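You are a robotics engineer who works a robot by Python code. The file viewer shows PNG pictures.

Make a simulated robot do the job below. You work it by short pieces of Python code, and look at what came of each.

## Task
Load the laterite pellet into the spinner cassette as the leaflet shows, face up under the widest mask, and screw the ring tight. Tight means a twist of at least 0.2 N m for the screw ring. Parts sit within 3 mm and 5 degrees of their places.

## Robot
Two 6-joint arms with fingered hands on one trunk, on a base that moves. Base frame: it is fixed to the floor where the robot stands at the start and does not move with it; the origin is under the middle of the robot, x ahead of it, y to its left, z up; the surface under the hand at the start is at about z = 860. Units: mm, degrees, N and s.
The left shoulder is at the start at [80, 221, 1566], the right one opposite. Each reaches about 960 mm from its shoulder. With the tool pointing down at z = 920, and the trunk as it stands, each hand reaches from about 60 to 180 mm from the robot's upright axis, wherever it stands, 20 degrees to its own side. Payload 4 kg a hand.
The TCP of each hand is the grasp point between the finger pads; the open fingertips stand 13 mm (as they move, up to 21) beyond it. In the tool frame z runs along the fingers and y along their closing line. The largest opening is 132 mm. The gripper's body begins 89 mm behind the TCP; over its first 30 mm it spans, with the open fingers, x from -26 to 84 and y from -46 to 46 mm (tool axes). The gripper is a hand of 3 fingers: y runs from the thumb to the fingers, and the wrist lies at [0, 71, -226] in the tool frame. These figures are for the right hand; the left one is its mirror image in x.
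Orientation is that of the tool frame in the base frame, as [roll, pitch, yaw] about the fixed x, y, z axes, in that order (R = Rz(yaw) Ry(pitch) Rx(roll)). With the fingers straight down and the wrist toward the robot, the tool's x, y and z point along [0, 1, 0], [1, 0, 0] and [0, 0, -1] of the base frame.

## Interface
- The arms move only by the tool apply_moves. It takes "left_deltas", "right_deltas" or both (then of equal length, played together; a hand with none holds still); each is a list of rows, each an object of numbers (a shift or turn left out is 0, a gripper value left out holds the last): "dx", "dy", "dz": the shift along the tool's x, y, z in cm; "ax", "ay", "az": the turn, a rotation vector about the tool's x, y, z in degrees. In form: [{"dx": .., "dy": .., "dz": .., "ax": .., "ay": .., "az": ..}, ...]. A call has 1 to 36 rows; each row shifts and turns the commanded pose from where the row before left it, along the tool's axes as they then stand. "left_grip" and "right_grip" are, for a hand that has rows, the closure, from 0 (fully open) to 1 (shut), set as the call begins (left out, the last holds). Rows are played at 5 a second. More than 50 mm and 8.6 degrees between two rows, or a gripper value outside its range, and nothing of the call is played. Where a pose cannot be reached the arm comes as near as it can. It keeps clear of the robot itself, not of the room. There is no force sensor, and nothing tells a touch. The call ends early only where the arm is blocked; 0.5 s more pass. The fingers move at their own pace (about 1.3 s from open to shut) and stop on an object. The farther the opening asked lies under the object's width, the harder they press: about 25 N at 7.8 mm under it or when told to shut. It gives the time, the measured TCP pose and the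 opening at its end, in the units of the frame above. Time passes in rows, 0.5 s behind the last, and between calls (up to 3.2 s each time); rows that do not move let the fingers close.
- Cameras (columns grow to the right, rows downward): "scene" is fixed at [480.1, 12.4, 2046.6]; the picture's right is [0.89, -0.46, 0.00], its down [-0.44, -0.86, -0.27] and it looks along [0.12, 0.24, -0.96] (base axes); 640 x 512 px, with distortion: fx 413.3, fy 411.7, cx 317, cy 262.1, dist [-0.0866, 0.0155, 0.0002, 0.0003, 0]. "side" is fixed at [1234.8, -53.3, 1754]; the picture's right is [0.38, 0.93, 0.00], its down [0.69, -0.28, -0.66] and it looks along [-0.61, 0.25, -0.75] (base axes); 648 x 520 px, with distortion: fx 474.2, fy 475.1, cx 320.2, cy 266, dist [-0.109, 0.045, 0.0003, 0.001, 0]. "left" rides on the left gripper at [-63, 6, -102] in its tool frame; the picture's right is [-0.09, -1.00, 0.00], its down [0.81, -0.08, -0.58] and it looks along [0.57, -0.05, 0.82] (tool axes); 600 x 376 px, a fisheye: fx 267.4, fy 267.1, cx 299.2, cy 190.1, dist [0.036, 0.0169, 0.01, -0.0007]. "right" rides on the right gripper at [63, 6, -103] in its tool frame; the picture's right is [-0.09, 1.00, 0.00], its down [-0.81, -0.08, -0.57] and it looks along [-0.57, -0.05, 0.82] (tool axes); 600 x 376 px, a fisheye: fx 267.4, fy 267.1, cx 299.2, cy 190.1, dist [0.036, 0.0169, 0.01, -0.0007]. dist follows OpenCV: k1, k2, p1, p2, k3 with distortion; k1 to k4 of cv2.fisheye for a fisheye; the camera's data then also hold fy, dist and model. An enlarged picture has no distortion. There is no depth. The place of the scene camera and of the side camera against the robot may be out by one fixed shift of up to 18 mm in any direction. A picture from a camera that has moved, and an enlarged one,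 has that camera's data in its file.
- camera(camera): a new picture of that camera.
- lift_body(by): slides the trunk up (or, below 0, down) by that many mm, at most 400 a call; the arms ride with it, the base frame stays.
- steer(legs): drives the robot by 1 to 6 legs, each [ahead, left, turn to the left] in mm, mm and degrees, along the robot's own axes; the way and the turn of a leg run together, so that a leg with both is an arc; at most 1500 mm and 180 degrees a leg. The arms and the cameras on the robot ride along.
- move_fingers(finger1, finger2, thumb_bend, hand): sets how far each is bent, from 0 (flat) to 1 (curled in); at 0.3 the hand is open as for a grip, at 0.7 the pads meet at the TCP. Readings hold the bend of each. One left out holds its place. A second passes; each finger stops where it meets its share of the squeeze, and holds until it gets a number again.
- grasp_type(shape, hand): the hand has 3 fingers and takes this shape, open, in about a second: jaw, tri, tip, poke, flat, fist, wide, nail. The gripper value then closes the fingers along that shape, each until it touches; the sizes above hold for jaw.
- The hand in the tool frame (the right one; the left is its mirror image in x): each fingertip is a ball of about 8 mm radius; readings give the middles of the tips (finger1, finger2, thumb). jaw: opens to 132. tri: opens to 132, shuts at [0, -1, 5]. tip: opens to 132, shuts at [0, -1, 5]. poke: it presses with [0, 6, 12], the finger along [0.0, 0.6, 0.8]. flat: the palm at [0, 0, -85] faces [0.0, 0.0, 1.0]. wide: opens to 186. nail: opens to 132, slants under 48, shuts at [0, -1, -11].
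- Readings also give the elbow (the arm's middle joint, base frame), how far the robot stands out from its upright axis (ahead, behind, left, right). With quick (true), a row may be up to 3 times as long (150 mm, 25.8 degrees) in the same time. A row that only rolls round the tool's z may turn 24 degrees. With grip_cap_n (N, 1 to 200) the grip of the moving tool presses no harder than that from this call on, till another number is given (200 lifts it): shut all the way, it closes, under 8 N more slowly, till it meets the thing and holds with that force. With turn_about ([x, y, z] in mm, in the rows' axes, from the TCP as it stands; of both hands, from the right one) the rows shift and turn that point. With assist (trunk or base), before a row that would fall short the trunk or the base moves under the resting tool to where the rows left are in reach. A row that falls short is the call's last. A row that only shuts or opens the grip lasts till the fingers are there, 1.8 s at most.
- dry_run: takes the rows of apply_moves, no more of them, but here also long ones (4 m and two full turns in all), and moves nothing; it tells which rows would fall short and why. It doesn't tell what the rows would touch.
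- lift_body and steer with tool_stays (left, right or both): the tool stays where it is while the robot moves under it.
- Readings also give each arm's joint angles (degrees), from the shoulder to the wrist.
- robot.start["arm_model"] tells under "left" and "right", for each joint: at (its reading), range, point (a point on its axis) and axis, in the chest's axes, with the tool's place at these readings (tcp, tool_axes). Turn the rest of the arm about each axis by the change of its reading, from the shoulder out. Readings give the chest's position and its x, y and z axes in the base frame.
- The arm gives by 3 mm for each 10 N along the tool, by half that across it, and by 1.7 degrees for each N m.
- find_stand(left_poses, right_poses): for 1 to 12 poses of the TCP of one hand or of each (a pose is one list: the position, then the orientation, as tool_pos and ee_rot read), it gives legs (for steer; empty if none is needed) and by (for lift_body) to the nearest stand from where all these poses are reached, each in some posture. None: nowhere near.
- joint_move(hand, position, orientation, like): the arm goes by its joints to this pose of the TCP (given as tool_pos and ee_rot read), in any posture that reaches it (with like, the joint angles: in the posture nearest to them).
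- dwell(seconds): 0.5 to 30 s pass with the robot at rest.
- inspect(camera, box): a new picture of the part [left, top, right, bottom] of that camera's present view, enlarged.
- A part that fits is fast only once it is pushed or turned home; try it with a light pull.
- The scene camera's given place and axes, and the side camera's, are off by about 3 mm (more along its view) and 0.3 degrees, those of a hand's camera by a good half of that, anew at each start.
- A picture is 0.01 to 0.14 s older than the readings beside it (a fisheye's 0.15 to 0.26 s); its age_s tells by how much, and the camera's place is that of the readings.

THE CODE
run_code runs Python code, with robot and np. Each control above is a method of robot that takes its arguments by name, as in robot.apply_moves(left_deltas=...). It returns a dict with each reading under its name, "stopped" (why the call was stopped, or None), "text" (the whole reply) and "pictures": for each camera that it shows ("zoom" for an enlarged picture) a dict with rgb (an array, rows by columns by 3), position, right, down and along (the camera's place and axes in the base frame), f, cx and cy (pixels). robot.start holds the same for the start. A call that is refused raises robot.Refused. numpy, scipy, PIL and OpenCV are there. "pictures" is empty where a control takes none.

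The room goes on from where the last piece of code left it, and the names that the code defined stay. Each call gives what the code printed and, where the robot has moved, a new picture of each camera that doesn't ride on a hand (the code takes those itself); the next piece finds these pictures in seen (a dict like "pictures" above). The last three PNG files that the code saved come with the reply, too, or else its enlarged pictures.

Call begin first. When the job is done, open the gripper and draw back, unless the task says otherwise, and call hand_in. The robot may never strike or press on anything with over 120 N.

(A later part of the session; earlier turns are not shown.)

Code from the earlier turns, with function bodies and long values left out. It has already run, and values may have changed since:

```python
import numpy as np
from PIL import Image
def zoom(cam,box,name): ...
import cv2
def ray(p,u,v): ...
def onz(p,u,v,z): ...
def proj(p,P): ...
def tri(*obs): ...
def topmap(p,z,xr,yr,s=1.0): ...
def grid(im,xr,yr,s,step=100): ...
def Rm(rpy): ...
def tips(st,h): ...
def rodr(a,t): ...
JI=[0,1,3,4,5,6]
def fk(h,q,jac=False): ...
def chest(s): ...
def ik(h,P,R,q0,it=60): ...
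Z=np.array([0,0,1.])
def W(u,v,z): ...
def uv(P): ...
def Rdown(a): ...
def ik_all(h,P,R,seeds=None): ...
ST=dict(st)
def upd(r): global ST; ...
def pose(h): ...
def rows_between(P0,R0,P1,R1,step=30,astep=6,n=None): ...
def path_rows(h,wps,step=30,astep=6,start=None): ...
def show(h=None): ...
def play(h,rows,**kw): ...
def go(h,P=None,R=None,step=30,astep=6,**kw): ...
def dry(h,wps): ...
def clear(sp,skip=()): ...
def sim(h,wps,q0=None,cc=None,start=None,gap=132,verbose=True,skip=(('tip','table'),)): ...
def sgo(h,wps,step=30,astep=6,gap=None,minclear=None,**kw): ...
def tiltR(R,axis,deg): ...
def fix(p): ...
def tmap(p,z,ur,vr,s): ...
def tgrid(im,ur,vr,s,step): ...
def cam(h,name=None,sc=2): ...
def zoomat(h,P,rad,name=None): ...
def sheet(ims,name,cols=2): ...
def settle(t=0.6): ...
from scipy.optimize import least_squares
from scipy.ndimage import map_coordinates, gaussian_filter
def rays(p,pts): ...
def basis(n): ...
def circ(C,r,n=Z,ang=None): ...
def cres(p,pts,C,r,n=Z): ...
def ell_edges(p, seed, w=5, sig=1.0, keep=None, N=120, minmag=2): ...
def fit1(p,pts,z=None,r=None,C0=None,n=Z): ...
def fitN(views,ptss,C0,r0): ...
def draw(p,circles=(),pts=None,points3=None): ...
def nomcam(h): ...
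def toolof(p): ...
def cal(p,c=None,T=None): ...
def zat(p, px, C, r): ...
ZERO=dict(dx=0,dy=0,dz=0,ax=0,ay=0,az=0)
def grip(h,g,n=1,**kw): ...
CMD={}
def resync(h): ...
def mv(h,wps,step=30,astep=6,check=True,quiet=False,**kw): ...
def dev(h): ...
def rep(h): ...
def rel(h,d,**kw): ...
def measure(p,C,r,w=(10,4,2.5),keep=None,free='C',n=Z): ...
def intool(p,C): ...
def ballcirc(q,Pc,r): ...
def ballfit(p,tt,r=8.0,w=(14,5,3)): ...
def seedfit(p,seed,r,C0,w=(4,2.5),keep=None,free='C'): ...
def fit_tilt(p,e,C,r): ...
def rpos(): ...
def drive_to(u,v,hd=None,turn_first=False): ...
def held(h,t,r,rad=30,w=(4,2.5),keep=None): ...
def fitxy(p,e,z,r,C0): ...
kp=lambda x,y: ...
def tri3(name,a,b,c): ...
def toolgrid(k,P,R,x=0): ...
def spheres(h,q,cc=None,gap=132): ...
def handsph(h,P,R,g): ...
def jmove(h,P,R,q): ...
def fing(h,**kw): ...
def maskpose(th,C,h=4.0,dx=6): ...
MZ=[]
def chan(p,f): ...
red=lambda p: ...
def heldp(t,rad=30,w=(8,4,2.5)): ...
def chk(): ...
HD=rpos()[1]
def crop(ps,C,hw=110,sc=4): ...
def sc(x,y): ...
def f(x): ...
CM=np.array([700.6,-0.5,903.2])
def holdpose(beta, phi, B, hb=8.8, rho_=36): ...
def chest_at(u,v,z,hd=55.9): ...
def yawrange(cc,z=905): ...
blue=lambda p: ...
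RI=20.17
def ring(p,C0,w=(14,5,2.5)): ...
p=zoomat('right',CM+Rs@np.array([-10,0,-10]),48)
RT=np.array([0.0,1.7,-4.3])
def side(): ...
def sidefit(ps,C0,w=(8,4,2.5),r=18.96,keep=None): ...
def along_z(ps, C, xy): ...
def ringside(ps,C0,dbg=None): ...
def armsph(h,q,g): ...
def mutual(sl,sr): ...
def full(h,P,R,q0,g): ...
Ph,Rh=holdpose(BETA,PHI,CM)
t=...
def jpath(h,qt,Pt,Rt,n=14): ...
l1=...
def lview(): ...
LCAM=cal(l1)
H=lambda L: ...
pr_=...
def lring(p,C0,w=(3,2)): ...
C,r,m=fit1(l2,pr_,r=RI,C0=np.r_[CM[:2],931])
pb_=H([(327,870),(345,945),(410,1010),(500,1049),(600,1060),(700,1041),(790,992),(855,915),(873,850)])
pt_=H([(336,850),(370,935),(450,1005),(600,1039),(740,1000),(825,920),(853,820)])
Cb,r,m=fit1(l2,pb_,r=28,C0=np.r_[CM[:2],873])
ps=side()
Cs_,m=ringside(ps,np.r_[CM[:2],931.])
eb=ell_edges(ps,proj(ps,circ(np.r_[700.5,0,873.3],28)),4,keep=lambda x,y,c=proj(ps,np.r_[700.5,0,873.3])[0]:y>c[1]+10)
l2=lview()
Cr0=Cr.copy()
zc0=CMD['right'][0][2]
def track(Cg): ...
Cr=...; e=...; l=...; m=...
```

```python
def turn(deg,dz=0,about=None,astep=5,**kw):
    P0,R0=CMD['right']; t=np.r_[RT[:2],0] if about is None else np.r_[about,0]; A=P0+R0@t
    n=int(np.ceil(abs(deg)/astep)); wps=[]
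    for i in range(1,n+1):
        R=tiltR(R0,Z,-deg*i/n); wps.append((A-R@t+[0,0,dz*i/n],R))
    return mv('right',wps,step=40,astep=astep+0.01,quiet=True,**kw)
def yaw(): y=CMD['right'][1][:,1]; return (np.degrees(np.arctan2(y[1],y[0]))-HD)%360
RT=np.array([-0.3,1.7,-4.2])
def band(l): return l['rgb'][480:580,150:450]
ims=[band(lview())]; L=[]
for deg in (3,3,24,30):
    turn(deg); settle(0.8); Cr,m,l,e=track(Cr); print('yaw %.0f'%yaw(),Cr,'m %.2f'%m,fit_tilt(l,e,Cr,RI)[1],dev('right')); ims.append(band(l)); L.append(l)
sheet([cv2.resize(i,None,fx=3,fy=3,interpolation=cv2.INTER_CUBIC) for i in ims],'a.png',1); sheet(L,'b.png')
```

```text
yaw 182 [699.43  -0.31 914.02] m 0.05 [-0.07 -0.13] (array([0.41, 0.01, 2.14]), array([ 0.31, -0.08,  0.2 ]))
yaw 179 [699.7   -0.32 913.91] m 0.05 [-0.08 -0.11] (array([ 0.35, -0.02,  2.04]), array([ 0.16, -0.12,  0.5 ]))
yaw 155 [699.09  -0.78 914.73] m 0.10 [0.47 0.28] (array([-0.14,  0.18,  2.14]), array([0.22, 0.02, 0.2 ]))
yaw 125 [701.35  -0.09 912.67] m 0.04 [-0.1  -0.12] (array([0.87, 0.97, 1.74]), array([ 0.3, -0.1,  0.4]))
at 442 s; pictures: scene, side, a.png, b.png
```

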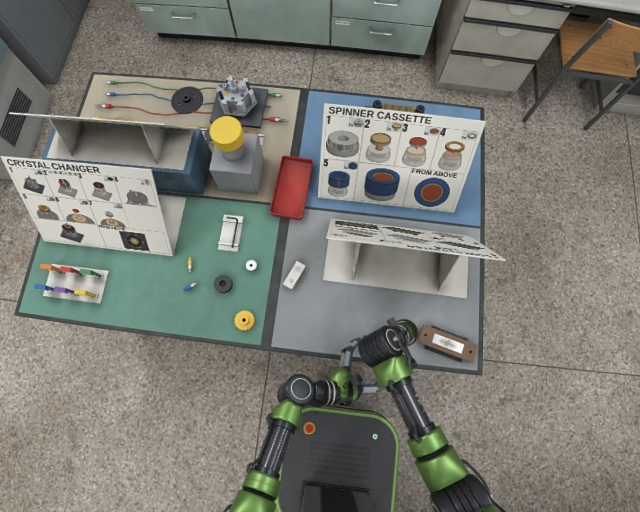

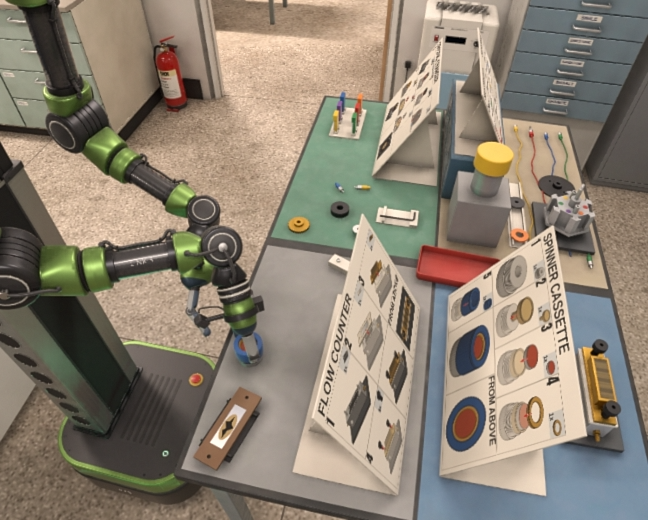

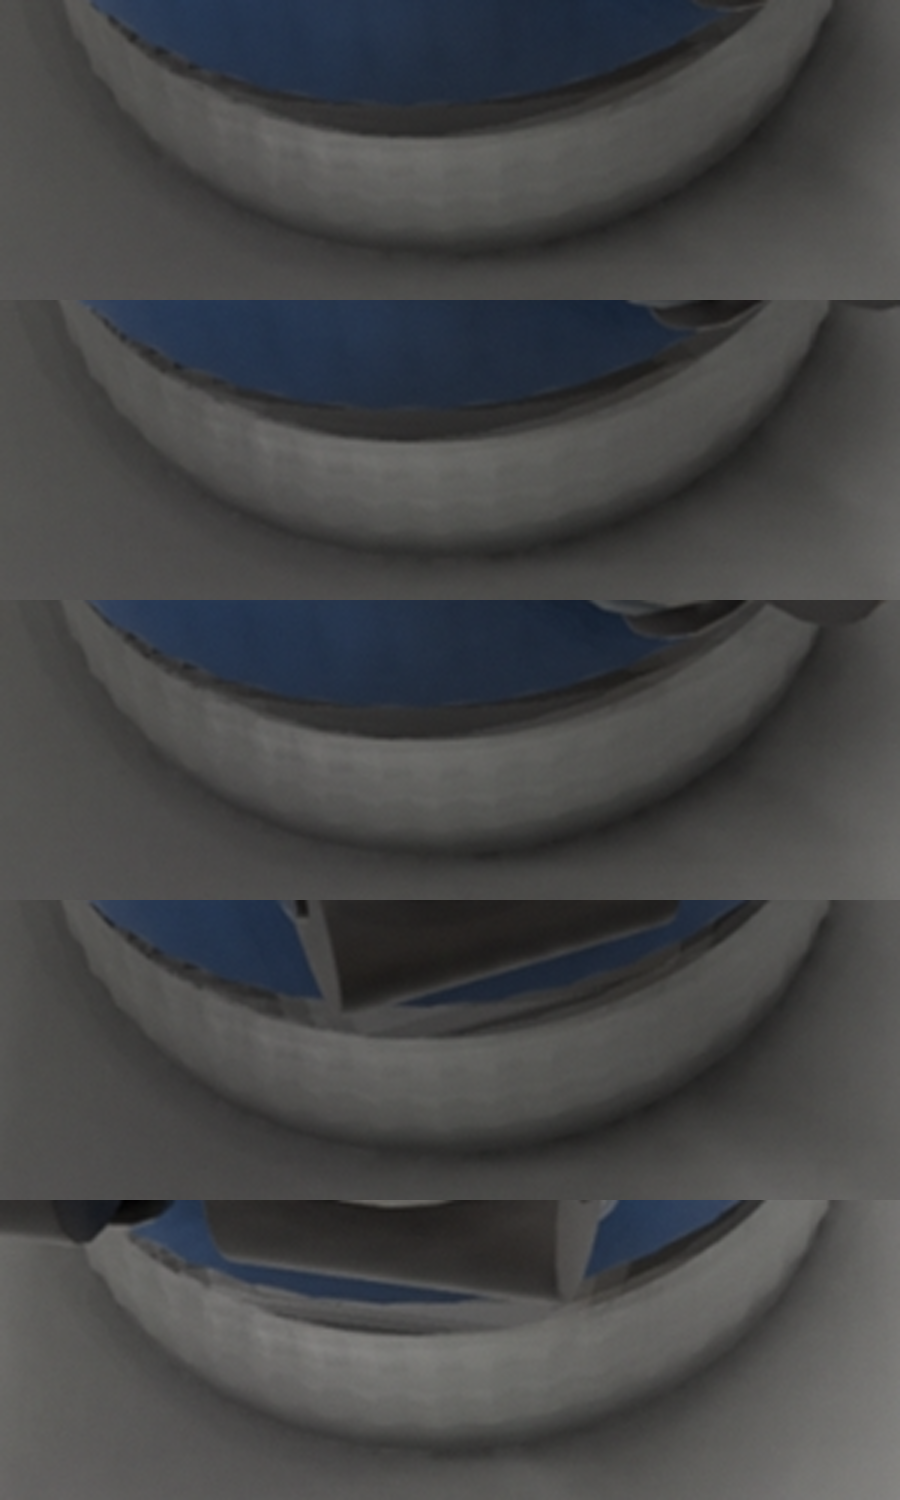

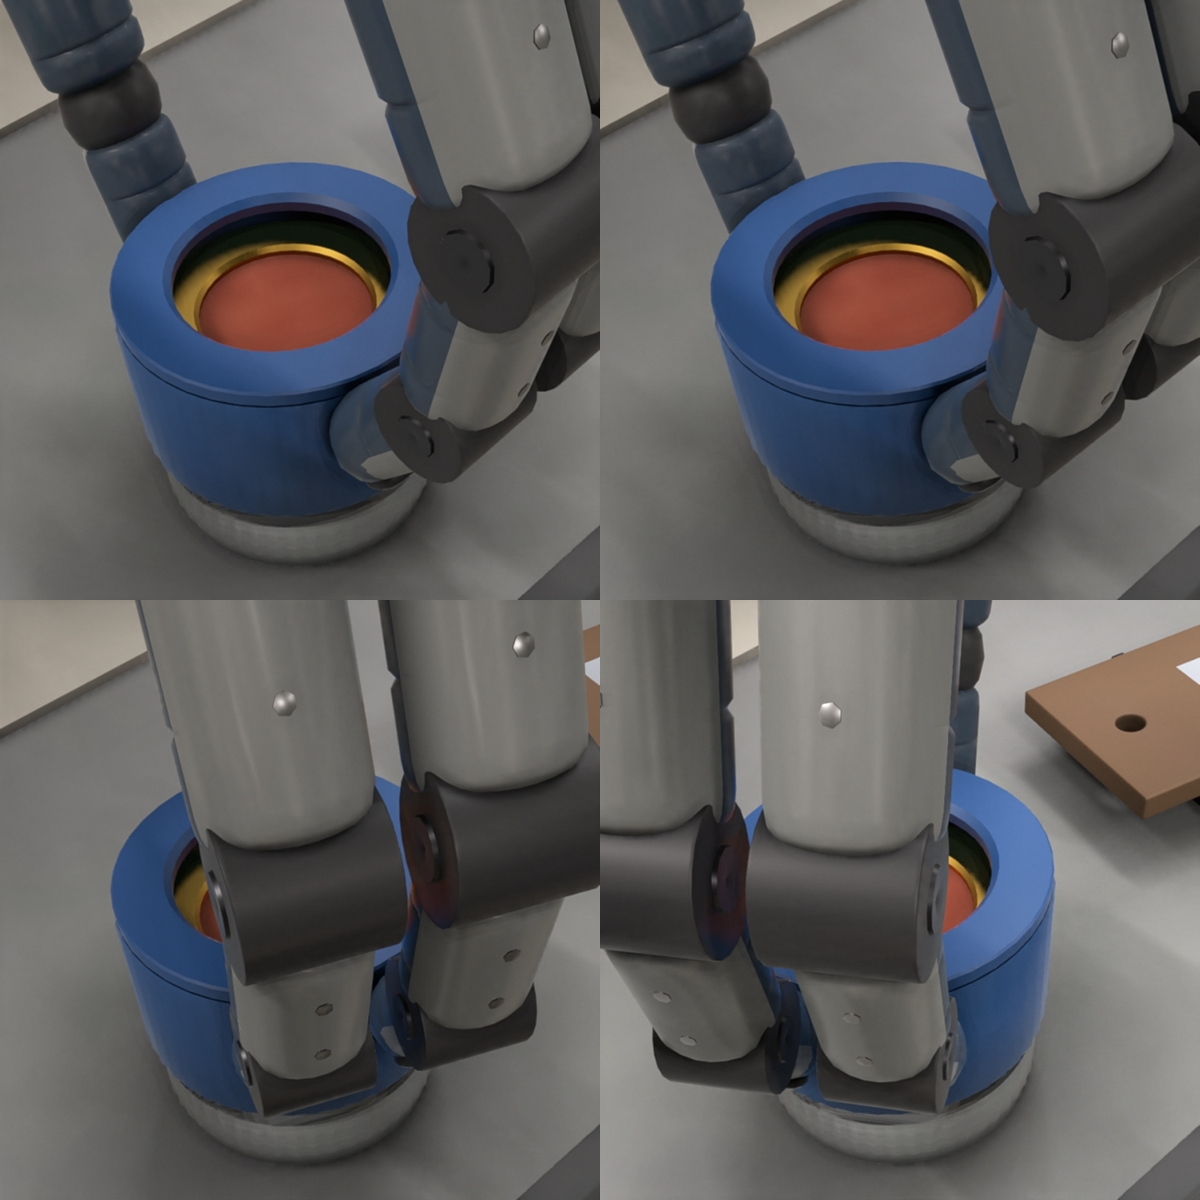

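```python
sl=spheres('left',np.array(ST['left_joint angles']),gap=93)
q=np.array(ST['right_joint angles'])
for a in (190,125,110,95,80,70):
    sr,q2,e=full('right',np.r_[CM[:2],906],Rdown(HD+a),q,[47,47,47]); print(a,round(e),q2[JI].round(),mutual(sl,sr),clear(sr))
turn(45); settle(0.8); Cr,m,l,e=track(np.array([699.7,-0.3,913.5])); print('yaw %.0f'%yaw(),Cr,'m %.2f'%m,fit_tilt(l,e,Cr,RI)[1],dev('right'))
p1=zoomat('right',CM,36)
sheet([draw(l,[(Cr,RI)]),p1],'a.png')
```

```text
190 0 [ -24.   -1.   88.  -12.  -48. -161.] (14, 'tip', 'dip') (32, 'tip', 'table')
125 0 [-31.   8.  77. -40. -84. -90.] (3, 'tip', 'knuck') (32, 'tip', 'table')
110 0 [-31.  11.  73. -39. -92. -78.] (-4, 'tip', 'knuck') (32, 'tip', 'table')
95 0 [ -30.   14.   69.  -36. -100.  -66.] (-2, 'tip', 'knuck') (32, 'tip', 'table')
80 0 [ -29.   17.   65.  -31. -107.  -53.] (-1, 'tip', 'knuck') (32, 'tip', 'table')
70 0 [ -28.   18.   62.  -27. -111.  -45.] (8, 'tip', 'knuck') (32, 'tip', 'table')
yaw 80 [700.86  -1.25 913.48] m 0.03 [ 0.01 -0.11] (array([0.18, 0.79, 2.14]), array([0.14, 0.  , 0.1 ]))
at 445 s; pictures: scene, side, a.png
```

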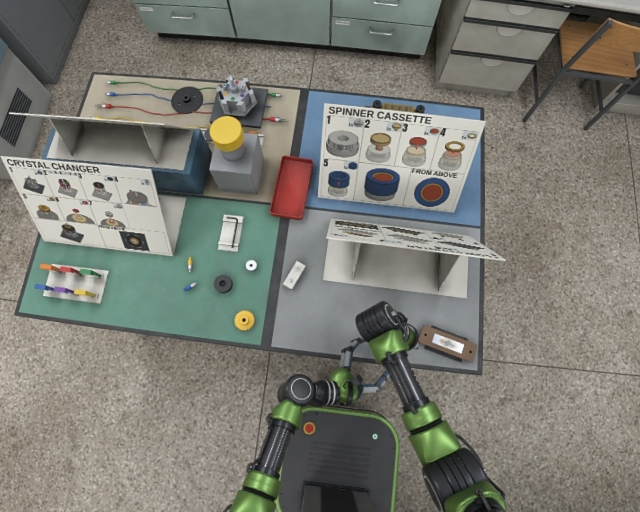

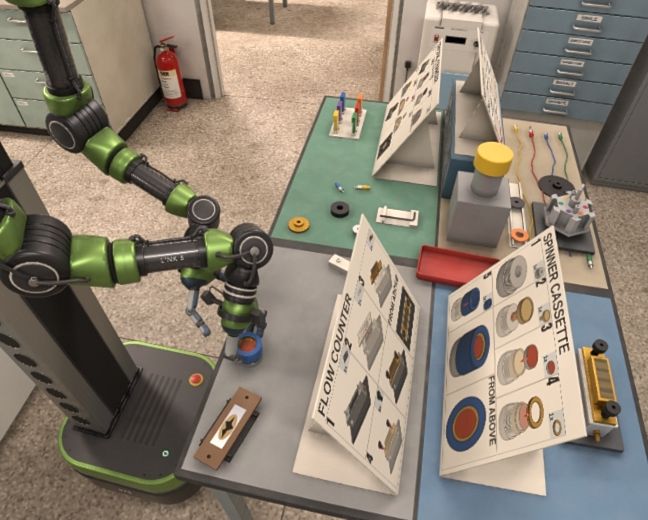

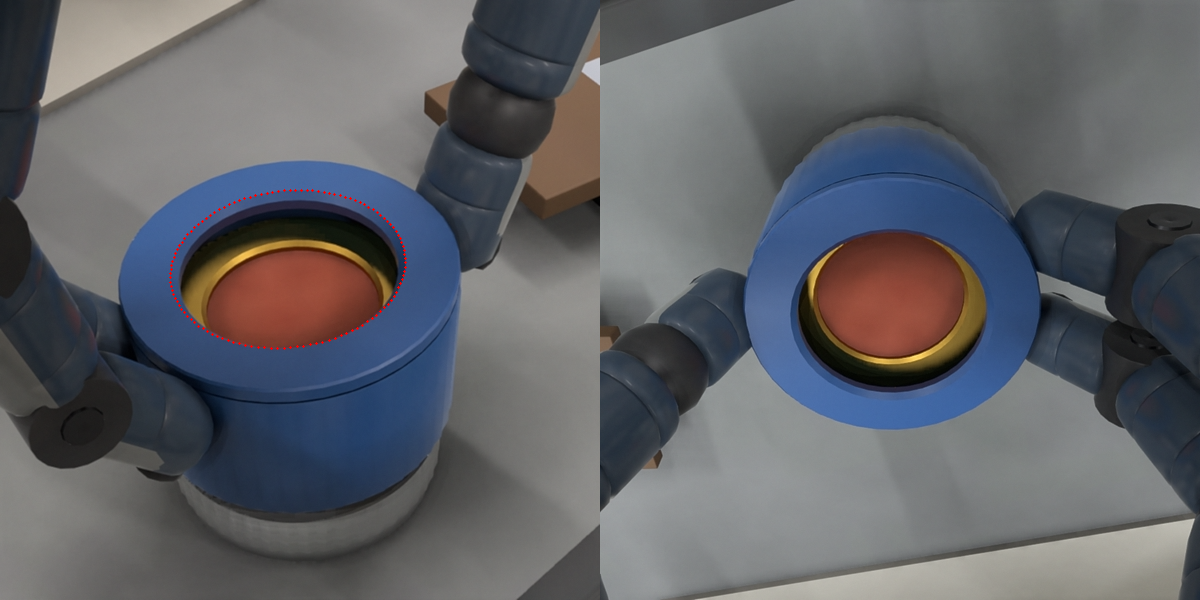

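```python
print(ST['left_tool_pos'],ST['left_fingertips'])
Cref=Cr.copy()
rel('left',-Rh[:,2]*25,step=10,quiet=True); settle(1.5)
l1=zoomat('left',CM,45); LCAM=cal(l1)
def lview():
    z=dict(robot.inspect(camera='left',box=[238,45,362,169])['pictures']['zoom'])
    for k in('position','right','down','along'): z[k]=LCAM[k]
    return z
l=lview(); best=None
for dx in (-2,0,2):
    for dy in (-2,0,2):
        for dz in (-2,0,2):
            C,m,e=lring(l,Cref+[dx,dy,dz],w=(5,3,2)); sc=np.sum(np.abs(cres(l,e,C,RI))<0.12)
            if best is None or sc>best[0]: best=(sc,C,m)
print(best); LCAM['position']=LCAM['position']+Cref-best[1]
Cr,m,l,e=track(Cref); print(Cr,m)
sl=spheres('left',np.array(ST['left_joint angles']),gap=93)
print([mutual(sl,full('right',np.r_[CM[:2],906],Rdown(HD+a),q,[47,47,47])[0]) for a in (190,125,110,95,80)])
def rring(t0):
    p=zoomat('right',CMD['right'][0],38); P,R=toolof(p); best=None
    for d in ([0,0,0],[1.2,0,0],[-1.2,0,0],[0,1.2,0],[0,-1.2,0],[0,0,2],[0,0,-2]):
        C=P+R@(np.array(t0)+d)
        for wi in (5,3,2):
            c=proj(cal(p),C)[0]; e=ell_edges(p,proj(cal(p),circ(C,RI)),wi,keep=lambda x,y:y>c[1]-45,minmag=1.5); C,r,m=fit1(p,e,r=RI,C0=C)
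        co=ell_edges(blue(p),proj(cal(p),circ(C-[0,0,0.3],29.45)),3,keep=lambda x,y:y>c[1]+70)
        sc=np.sum(np.abs(cres(cal(p),e,C,RI))<0.12)+np.sum(np.abs(cres(cal(p),co,C-[0,0,0.3],29.45))<0.3)
        if best is None or sc>best[0]: best=(sc,C,m)
    return intool(p,best[1]),best[0],p,best[1]
print('gripped',rring(RT)[:2])
rel('right',[0,0,2.0],quiet=True); grip('right',0.43); settle(0.5)
t,sc,p,C=rring(RT); print('open',t,sc); Cr,m,l,e=track(Cr); print(Cr,m)
turn(-108,about=t[:2],astep=7); settle(0.8)
t,sc,p,C=rring(t); print('back',t,sc,yaw())
sheet([draw(l,[(Cr,RI)]),draw(p,[(C,RI),(C,29.45)])],'a.png')
```

```text
[634.5, -20.6, 929.8] [[-12.4, 53.7, 4.8], [11.7, 53.2, 4.9], [-0.1, -54.9, 5.2]]
(np.int64(101), array([700.03,  -0.77, 913.93]), np.float64(0.036173520297202444))
[700.9   -1.25 913.45] 0.041041839328091356
[(29, 'tip', 'knuck'), (17, 'tip', 'knuck'), (19, 'tip', 'knuck'), (16, 'tip', 'knuck'), (23, 'tip', 'knuck')]
Traceback (most recent call last):
  File "code89", line 29, in <module>
    print('gripped',rring(RT)[:2])
                    ~~~~~^^^^
  File "code89", line 26, in rring
    sc=np.sum(np.abs(cres(cal(p),e,C,RI))<0.12)+np.sum(np.abs(cres(cal(p),co,C-[0,0,0.3],29.45))<0.3)
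                                                              ~~~~^^^^^^^^^^^^^^^^^^^^^^^^^^^^^
  File "code15", line 24, in cres
    o,d=rays(p,pts); X=o+d*(((np.array(C)-o)@n)/(d@n))[:,None]
        ~~~~^^^^^^^
  File "code15", line 16, in rays
    d=np.outer((pts[:,0]-p['cx'])/p['f'],p['right'])+np.outer((pts[:,1]-p['cy'])/p.get('fy',p['f']),p['down'])+np.array(p['along'])
                ~~~^^^^^
IndexError: too many indices for array: array is 1-dimensional, but 2 were indexed
at 448 s; pictures: scene, side, 758_zoom.png, 759_zoom.png, 761_zoom.png
```

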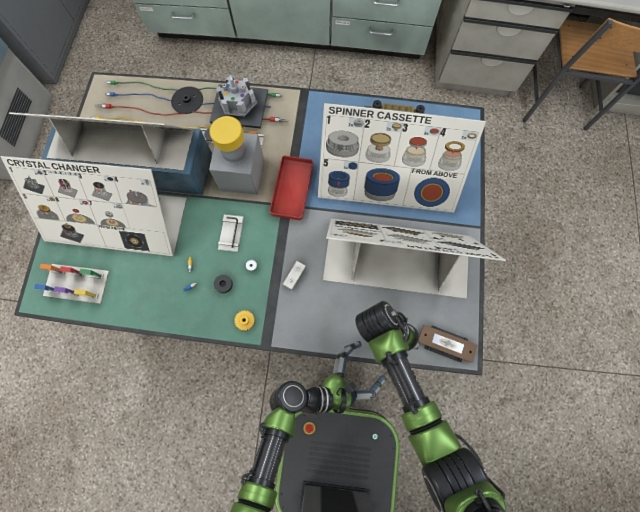

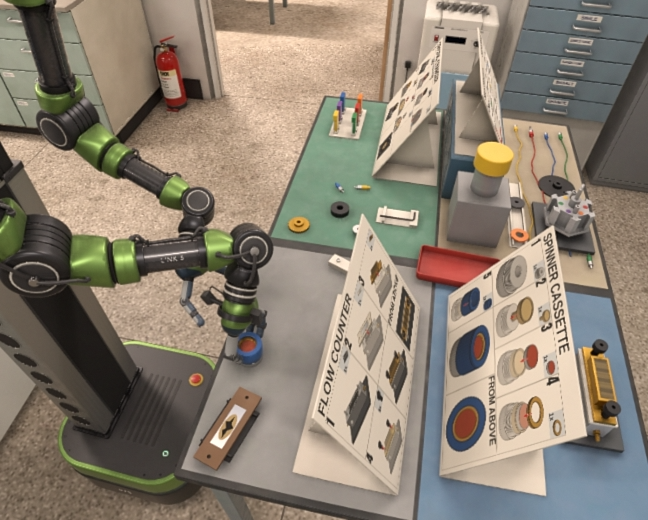

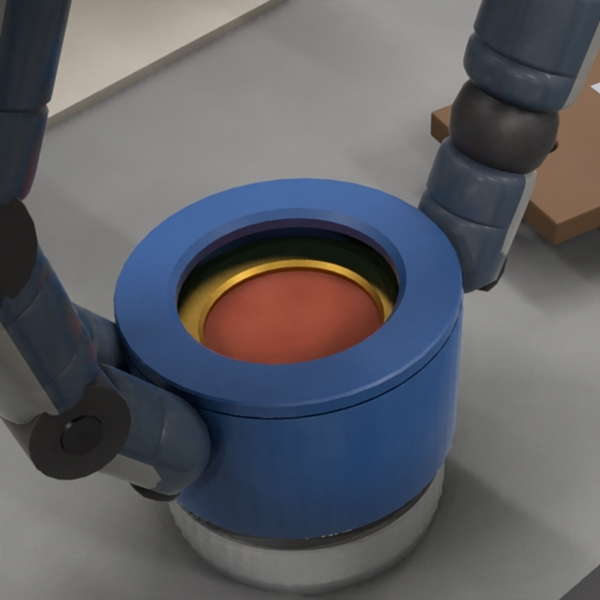

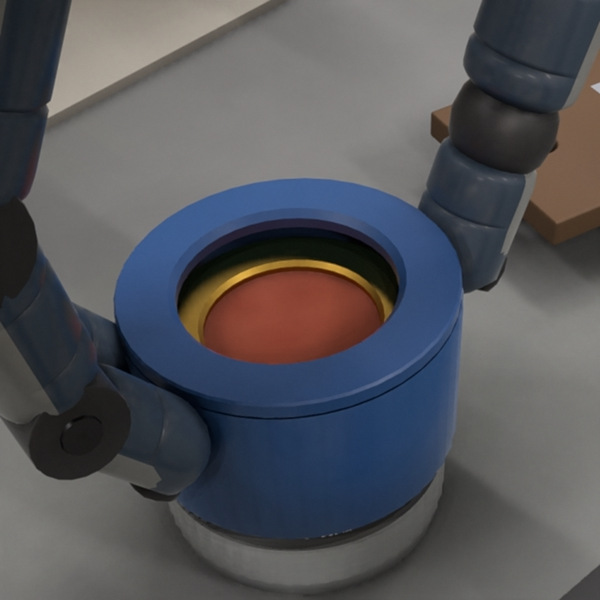

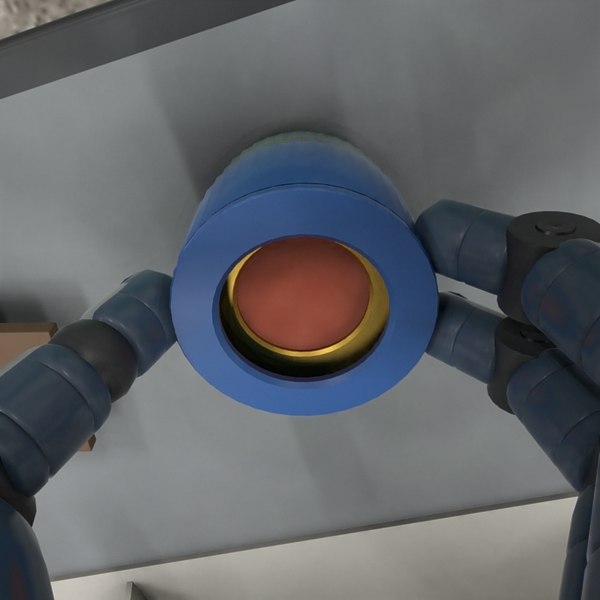

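```python
def rring(t0):
    p=zoomat('right',CMD['right'][0],38); P,R=toolof(p); q=cal(p); a=p['rgb'].astype(float)
    b=dict(p); b['rgb']=np.repeat(np.clip(a[...,2]-a[...,0],0,255)[...,None]*2,3,2)
    C=P+R@np.array(t0,float)
    for wi in (16,8,4,2.5):
        c=proj(q,C)[0]
        e1=ell_edges(b,proj(q,circ(C-[0,0,0.3],29.45)),wi,keep=lambda x,y:y>c[1]+55,minmag=12)
        e2=ell_edges(b,proj(q,circ(C-[0,0,1.5],18.96)),wi,keep=lambda x,y:y<c[1]-15,minmag=12)
        f=lambda x:np.r_[cres(q,e1,x-[0,0,0.3],29.45) if len(e1) else [],cres(q,e2,x-[0,0,1.5],18.96) if len(e2) else []]
        s=least_squares(f,C,loss='cauchy',f_scale=0.2 if wi<8 else 0.7); C=s.x
    return intool(p,C),(len(e1),len(e2),round(float(np.median(abs(s.fun))),2)),p,C
t,sc,p0,C0=rring(RT); print('gripped',t,sc)
rel('right',[0,0,2.0],quiet=True); grip('right',0.43); settle(0.5)
t,sc,p,C=rring(RT); print('open',t,sc); Cr,m,l,e=track(Cr); print(Cr,m)
turn(-108,about=RT[:2],astep=7); settle(0.8)
t,sc,p,C=rring(t); print('back',t,sc,yaw())
sheet([draw(p0,[(C0,RI),(C0,29.45)]),draw(p,[(C,RI),(C,29.45)])],'a.png')
```

```text
gripped [-0.13  0.92 -4.96] (38, 54, 0.07)
right grip 0.43 gap 73.2 [0.48, 0.48, 0.48] [[12.2, 44.9, 5.1], [-12.2, 44.6, 5.1], [-0.5, -45.4, 3.8]] [703.2, -1.5, 907.3]
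open [ 0.71  1.26 -4.62] (38, 54, 0.07)
[701.15  -1.18 913.54] 0.04214891004815691
back [ 1.99  2.48 -3.93] (38, 54, 0.08) 188.0
at 454 s; pictures: scene, side, a.png
```

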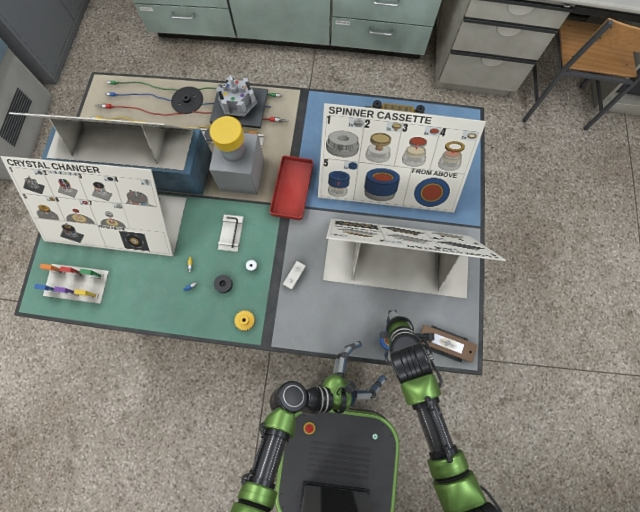

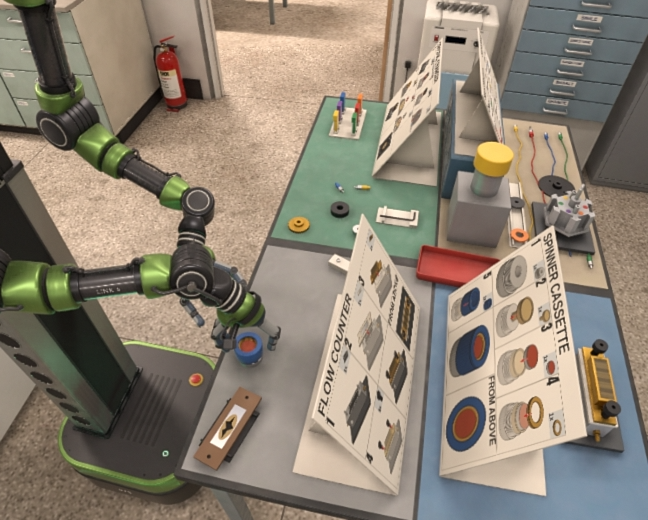

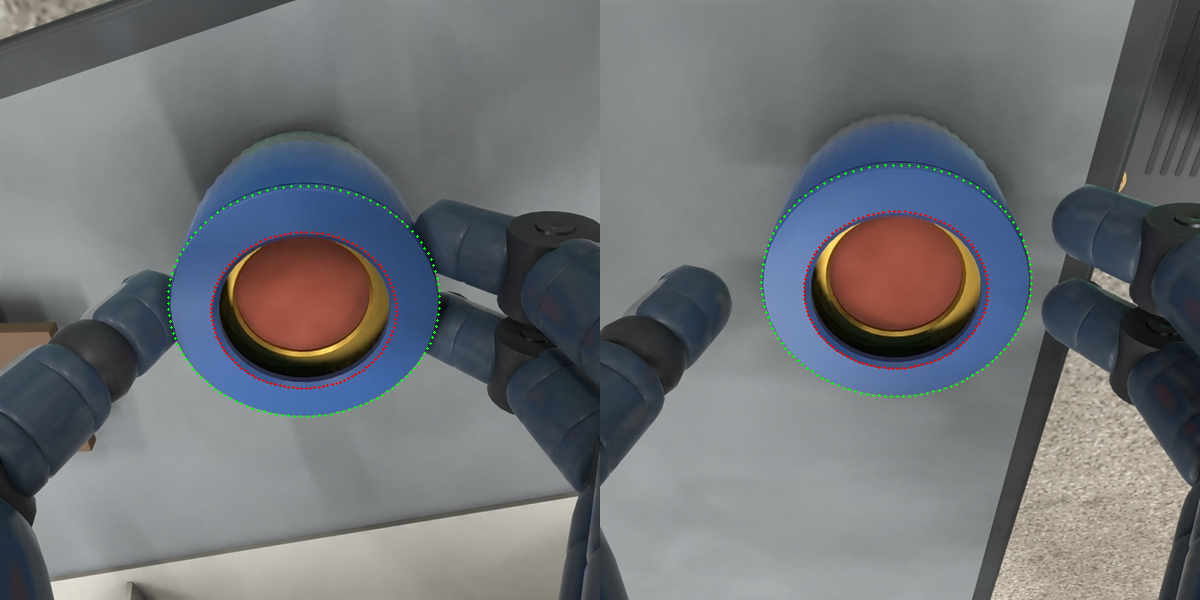

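```python
TT=np.array([0.0,1.0,-4.5]); LOG=[]
def centre():
    global t
    t,sc,p,C=rring(t if np.linalg.norm(t-TT)<4 else TT)
    d=CMD['right'][1]@(t-TT)
    assert np.linalg.norm(d)<6 and sc[2]<0.2,(t,sc)
    if np.linalg.norm(d)>0.4: rel('right',d,quiet=True)
    t=TT.copy()
def close(cap=15):
    upd(robot.apply_moves(right_deltas=[ZERO],right_grip=1.0,grip_cap_n=cap)); settle(0.5)
def stroke(deg=108,press=2.5,pitch=1.9):
    global t,Cr
    centre(); close(); t,sc,p,C=rring(TT)
    rel('right',[0,0,-press],quiet=True)
    turn(deg,dz=-pitch*deg/360,about=t[:2],astep=6); settle(0.6); d=dev('right'); t2=rring(t)[0]
    rel('right',[0,0,press],quiet=True); upd(robot.apply_moves(right_deltas=[ZERO],right_grip=0.43)); settle(0.5)
    z0=Cr[2]; Cr,m,l,e=track(Cr-[0,0,0.5])
    print('t %.0f'%ST['time'],'ring',Cr,'sank %.2f'%(z0-Cr[2]),'m %.2f'%m,'tilt',fit_tilt(l,e,Cr,RI)[1],'in hand',t,t2,'dev',d); LOG.append(l)
    t=rring(t)[0]; turn(-deg,about=t[:2],astep=7.5); settle(0.5)
    return z0-Cr[2]
for i in range(2): s_=stroke()
sheet(LOG[-2:],'a.png')
```

```text
t 464 ring [701.46  -2.33 913.07] sank 0.47 m 0.04 tilt [-0.05 -0.09] in hand [ 0.2   1.08 -5.03] [ 0.16  1.29 -5.84] dev (array([0.22, 0.88, 1.88]), array([0.21, 0.07, 0.1 ]))
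t 479 ring [703.06  -1.86 912.68] sank 0.39 m 0.05 tilt [-0.08 -0.07] in hand [-0.29  1.25 -4.95] [-0.17  1.61 -5.75] dev (array([0.21, 2.59, 2.36]), array([0.49, 0.22, 0.  ]))
at 483 s; pictures: scene, side, a.png
```

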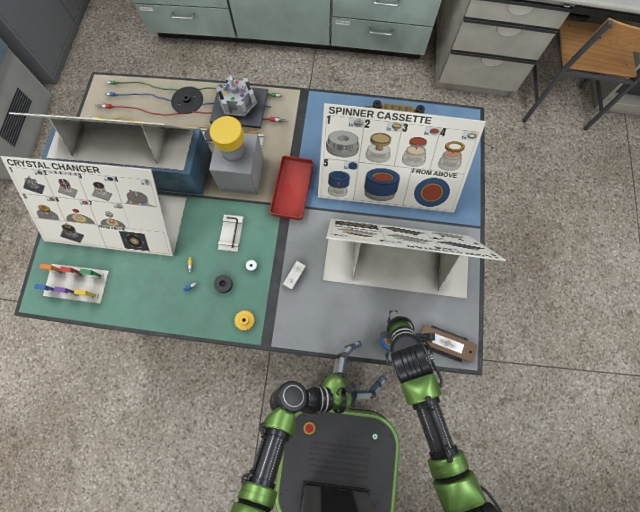

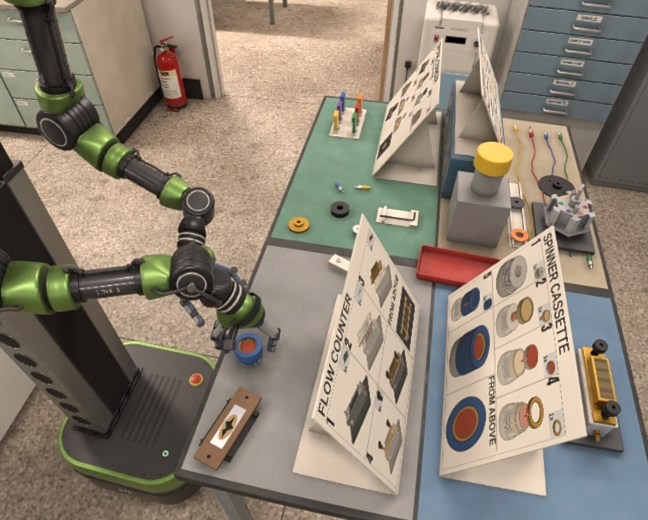

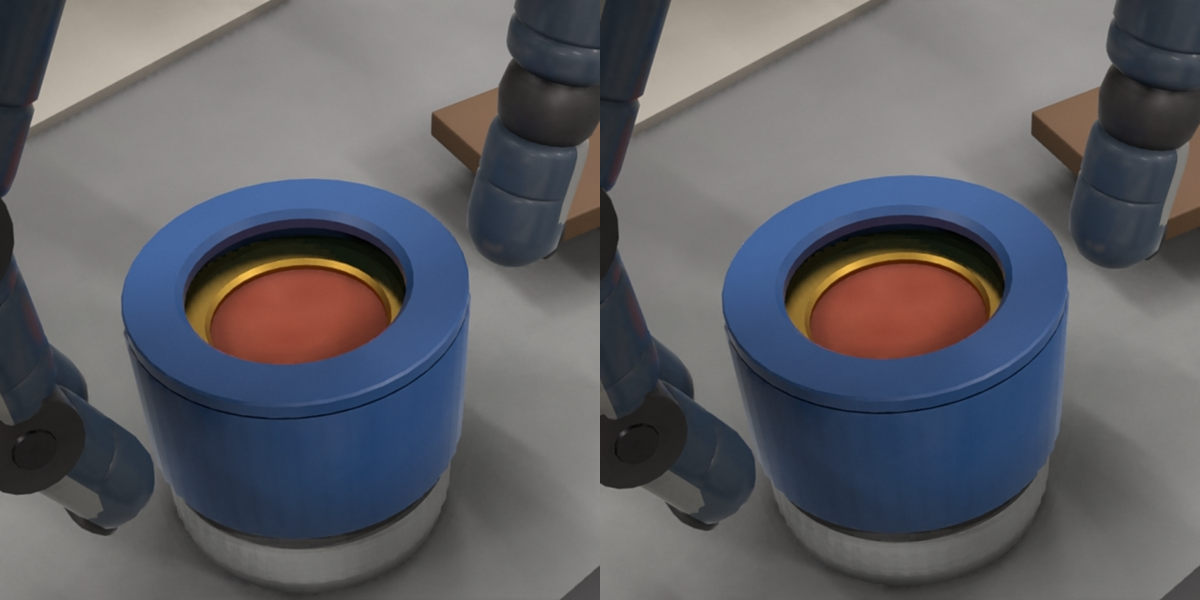

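```python
HOME=np.array([700.5,-0.3])
def maskz(l,Cr,z0):
    q=l; C=np.r_[Cr[:2],z0]; c=proj(q,C)[0]
    for wi in (6,3):
        e=ell_edges(red(l),proj(q,circ(C,15.5)),wi,keep=lambda x,y:y<c[1]-25,minmag=4)
        s=least_squares(lambda x:cres(q,e,np.r_[Cr[:2],x[0]],15.5),[C[2]],loss='cauchy',f_scale=0.3); C[2]=s.x[0]
    return C[2]
def stroke(deg=108,press=2.5,pitch=1.5):
    global t,Cr,MZ
    centre(); close(); t,sc,p,C=rring(TT)
    d=HOME-Cr[:2]; n=np.linalg.norm(d)
    if n>1.0: d=d*min(1,2.5/n); rel('right',[d[0],d[1],0],quiet=True); Cr=Cr+np.r_[d,0]
    rel('right',[0,0,-press],quiet=True)
    turn(deg,dz=-pitch*deg/360,about=t[:2],astep=6); settle(0.6); d=dev('right'); t2=rring(t)[0]
    rel('right',[0,0,press],quiet=True); upd(robot.apply_moves(right_deltas=[ZERO],right_grip=0.43)); settle(0.5)
    z0=Cr[2]; Cr,m,l,e=track(Cr+[0.7,-0.3,-0.5]); MZ=maskz(l,Cr,MZ)
    print('t %.0f'%ST['time'],'ring',Cr,'sank %.2f'%(z0-Cr[2]),'m %.2f'%m,'pellet z %.1f'%MZ,'tilt',fit_tilt(l,e,Cr,RI)[1],'in hand',t,t2,'dev',d[1]); LOG.append(l)
    t=rring(t)[0]; turn(-deg,about=t[:2],astep=7.5); settle(0.5)
    return z0-Cr[2]
MZ=maskz(LOG[-1],Cr,902.); print(MZ)
for i in range(4):
    s_=stroke()
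    if s_<0.2: break
sheet(LOG[-4:],'a.png')
```

```text
903.8484808977724
t 495 ring [700.44  -2.08 912.26] sank 0.42 m 0.04 pellet z 904.6 tilt [-0.04 -0.05] in hand [-0.51  1.04 -4.75] [-0.19  0.98 -5.63] dev [ 0.21 -0.07  0.2 ]
t 510 ring [701.46  -0.69 911.86] sank 0.40 m 0.05 pellet z 904.6 tilt [-0.04 -0.12] in hand [-0.24  1.2  -4.65] [-0.03  1.89 -5.23] dev [0.28 0.15 0.5 ]
t 525 ring [702.28  -1.92 911.43] sank 0.43 m 0.05 pellet z 904.6 tilt [-0.22  0.03] in hand [ 0.49  0.53 -5.18] [ 0.47  0.74 -5.74] dev [ 0.21 -0.07  0.1 ]
t 540 ring [702.57  -0.21 910.98] sank 0.45 m 0.05 pellet z 904.6 tilt [-0.06 -0.07] in hand [ 0.9   1.06 -5.02] [ 1.18  1.6  -5.57] dev [ 0.14 -0.28  0.3 ]
at 544 s; pictures: scene, side, a.png
```

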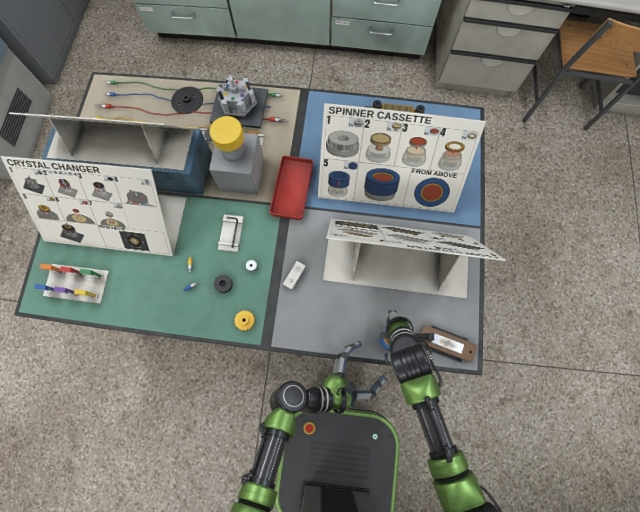

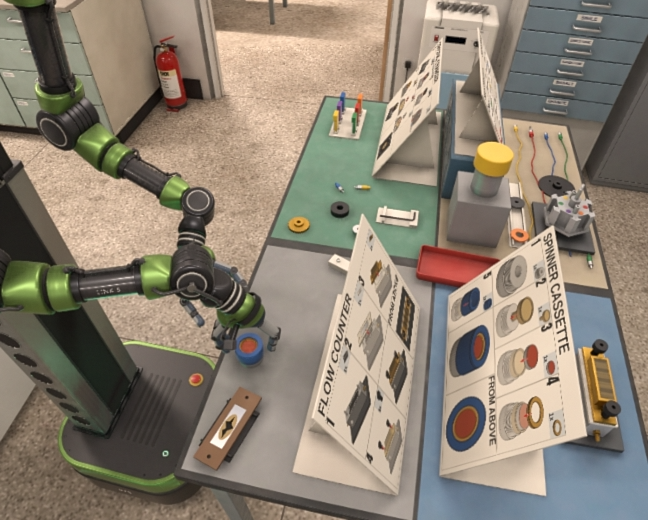

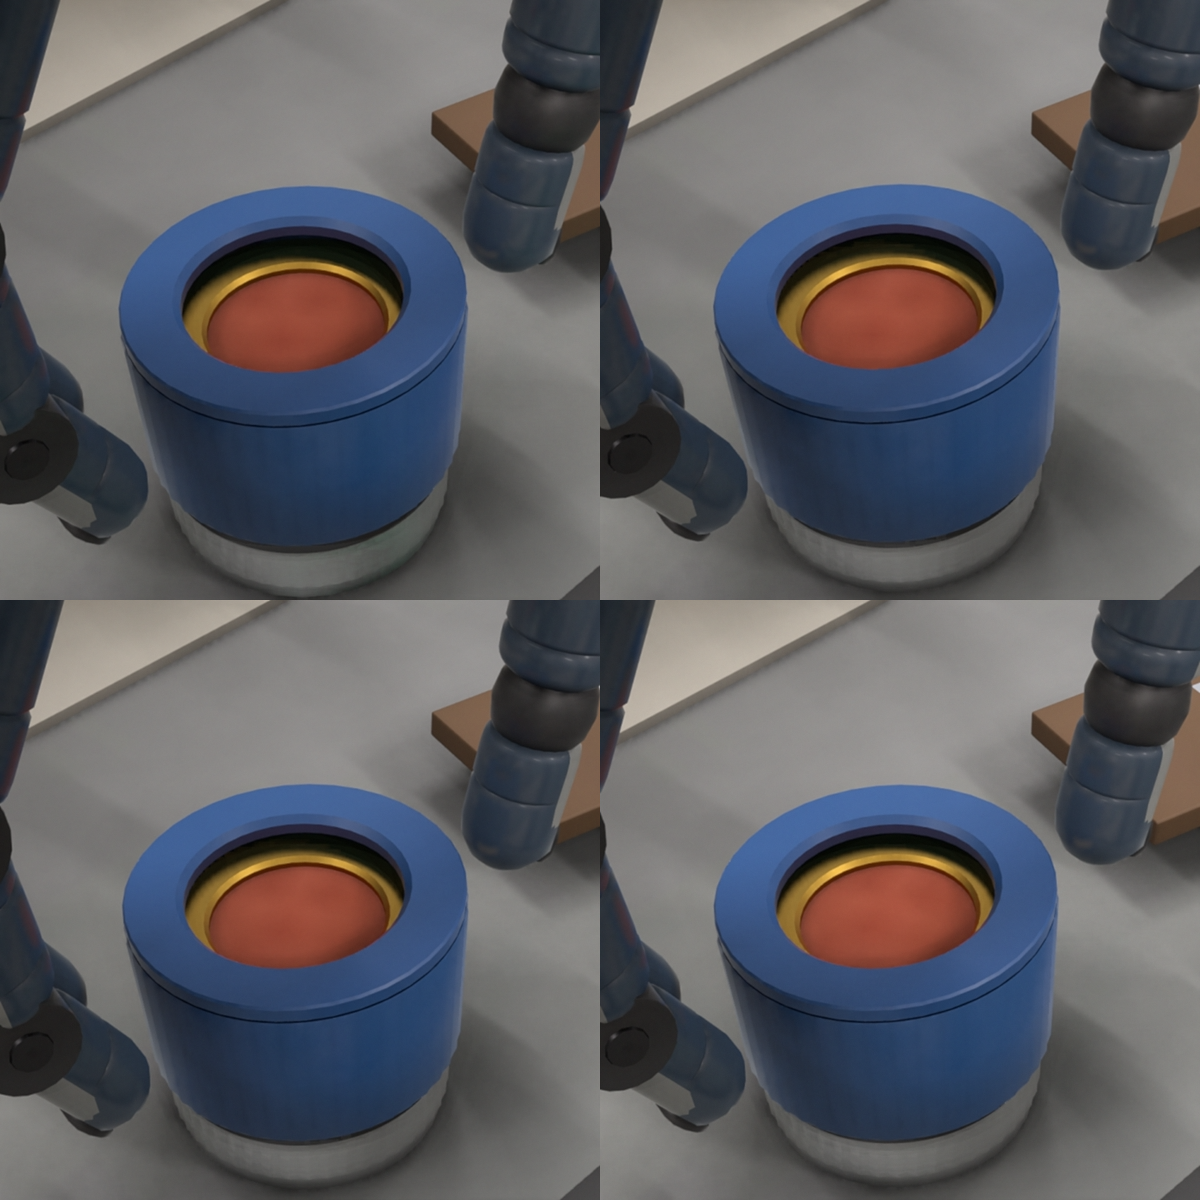

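```python
for i in range(5):
    s_=stroke()
    if s_<0.25: break
sheet(LOG[-4:],'a.png')
```

```text
t 555 ring [700.96   0.17 910.63] sank 0.34 m 0.03 pellet z 904.6 tilt [-0.12 -0.1 ] in hand [-1.    1.69 -5.12] [-0.91  1.76 -5.69] dev [-0.14  0.14  0.2 ]
t 569 ring [701.25   0.04 910.09] sank 0.55 m 0.05 pellet z 904.5 tilt [-0.1  -0.04] in hand [-0.14  0.96 -5.34] [-0.01  1.05 -5.78] dev [0.42 0.   0.3 ]
t 584 ring [701.83   0.42 909.72] sank 0.37 m 0.04 pellet z 904.6 tilt [-0.03 -0.09] in hand [ 0.03  1.31 -5.81] [ 0.21  1.6  -6.33] dev [ 0.35 -0.07  0.3 ]
t 598 ring [701.46  -1.26 909.56] sank 0.16 m 0.03 pellet z 904.5 tilt [-0.08 -0.08] in hand [ 0.04  0.68 -5.42] [ 0.22  0.89 -6.48] dev [0.42 0.   0.2 ]
at 603 s; pictures: scene, side, a.png
```

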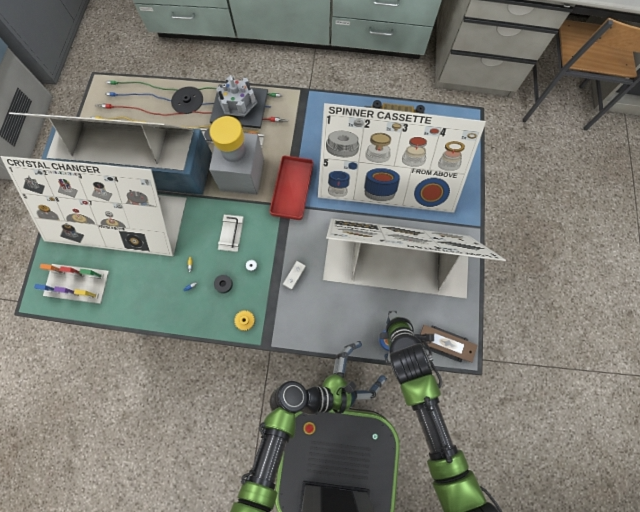

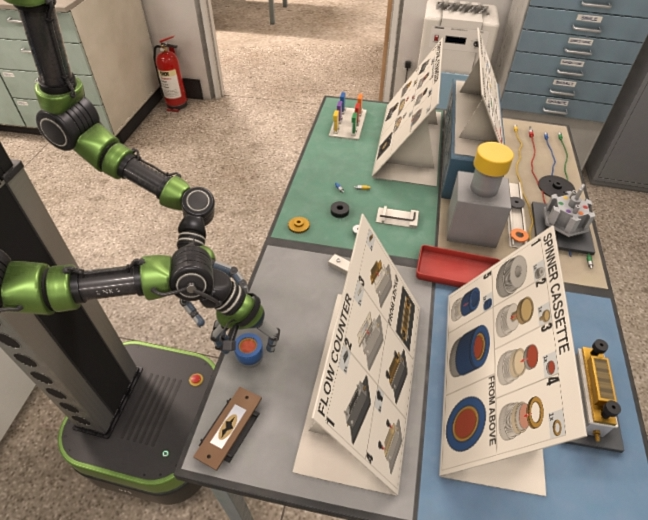

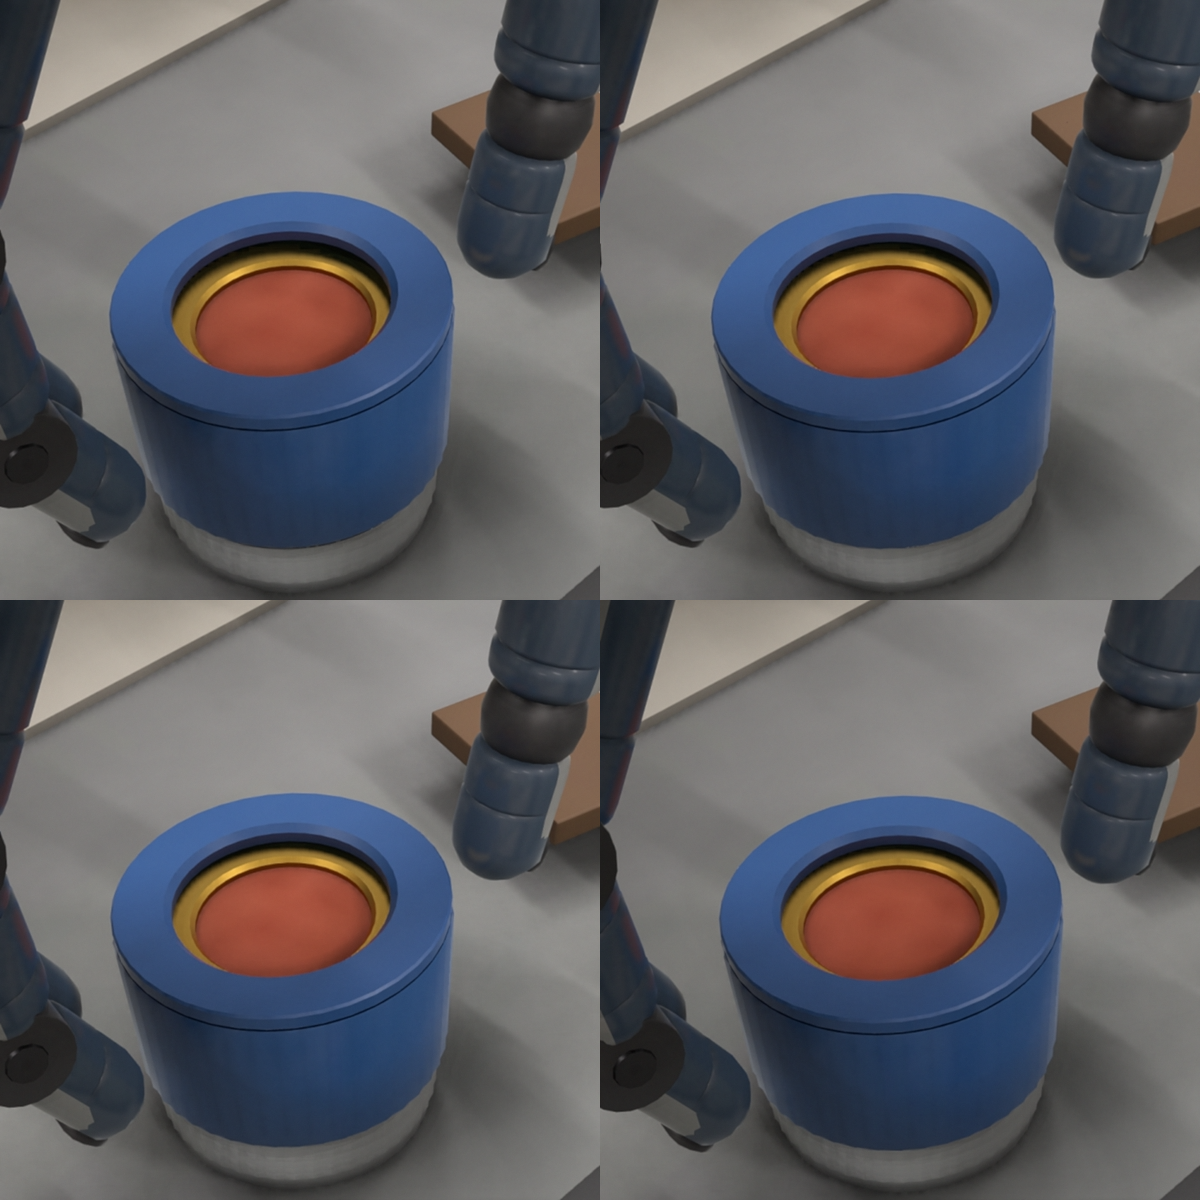

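```python
s_=stroke()
def face(l):
    best=None
    C,m,e=lring(l,Cr,w=(10,6,3,2))
    return C
def pelletmap(l,C):
    im=tmap(l,MZ,(uv(C)[0]-17,uv(C)[0]+17),(uv(C)[1]-17,uv(C)[1]+17),8).astype(float)
    g=im[...,0]; g=gaussian_filter(g,3)/gaussian_filter(g,30); return np.repeat(np.clip((g-1)*1800+128,0,255)[...,None],3,2).astype(np.uint8)
Cs=[np.array(x) for x in ([701.25,0.04,910.09],[701.83,0.42,909.72],[701.46,-1.26,909.56],Cr)]
sheet([pelletmap(l,C) for l,C in zip(LOG[-4:],Cs)],'a.png',4)
Image.fromarray(LOG[-1]['rgb']).resize((1200,1200),Image.LANCZOS).save('b.png')
```

```text
t 614 ring [702.05   1.   909.62] sank -0.07 m 0.05 pellet z 904.7 tilt [-0.09 -0.07] in hand [-0.89  1.48 -5.53] [-1.82  1.57 -6.61] dev [0.35 0.07 0.2 ]
at 618 s; pictures: scene, side, a.png, b.png
```

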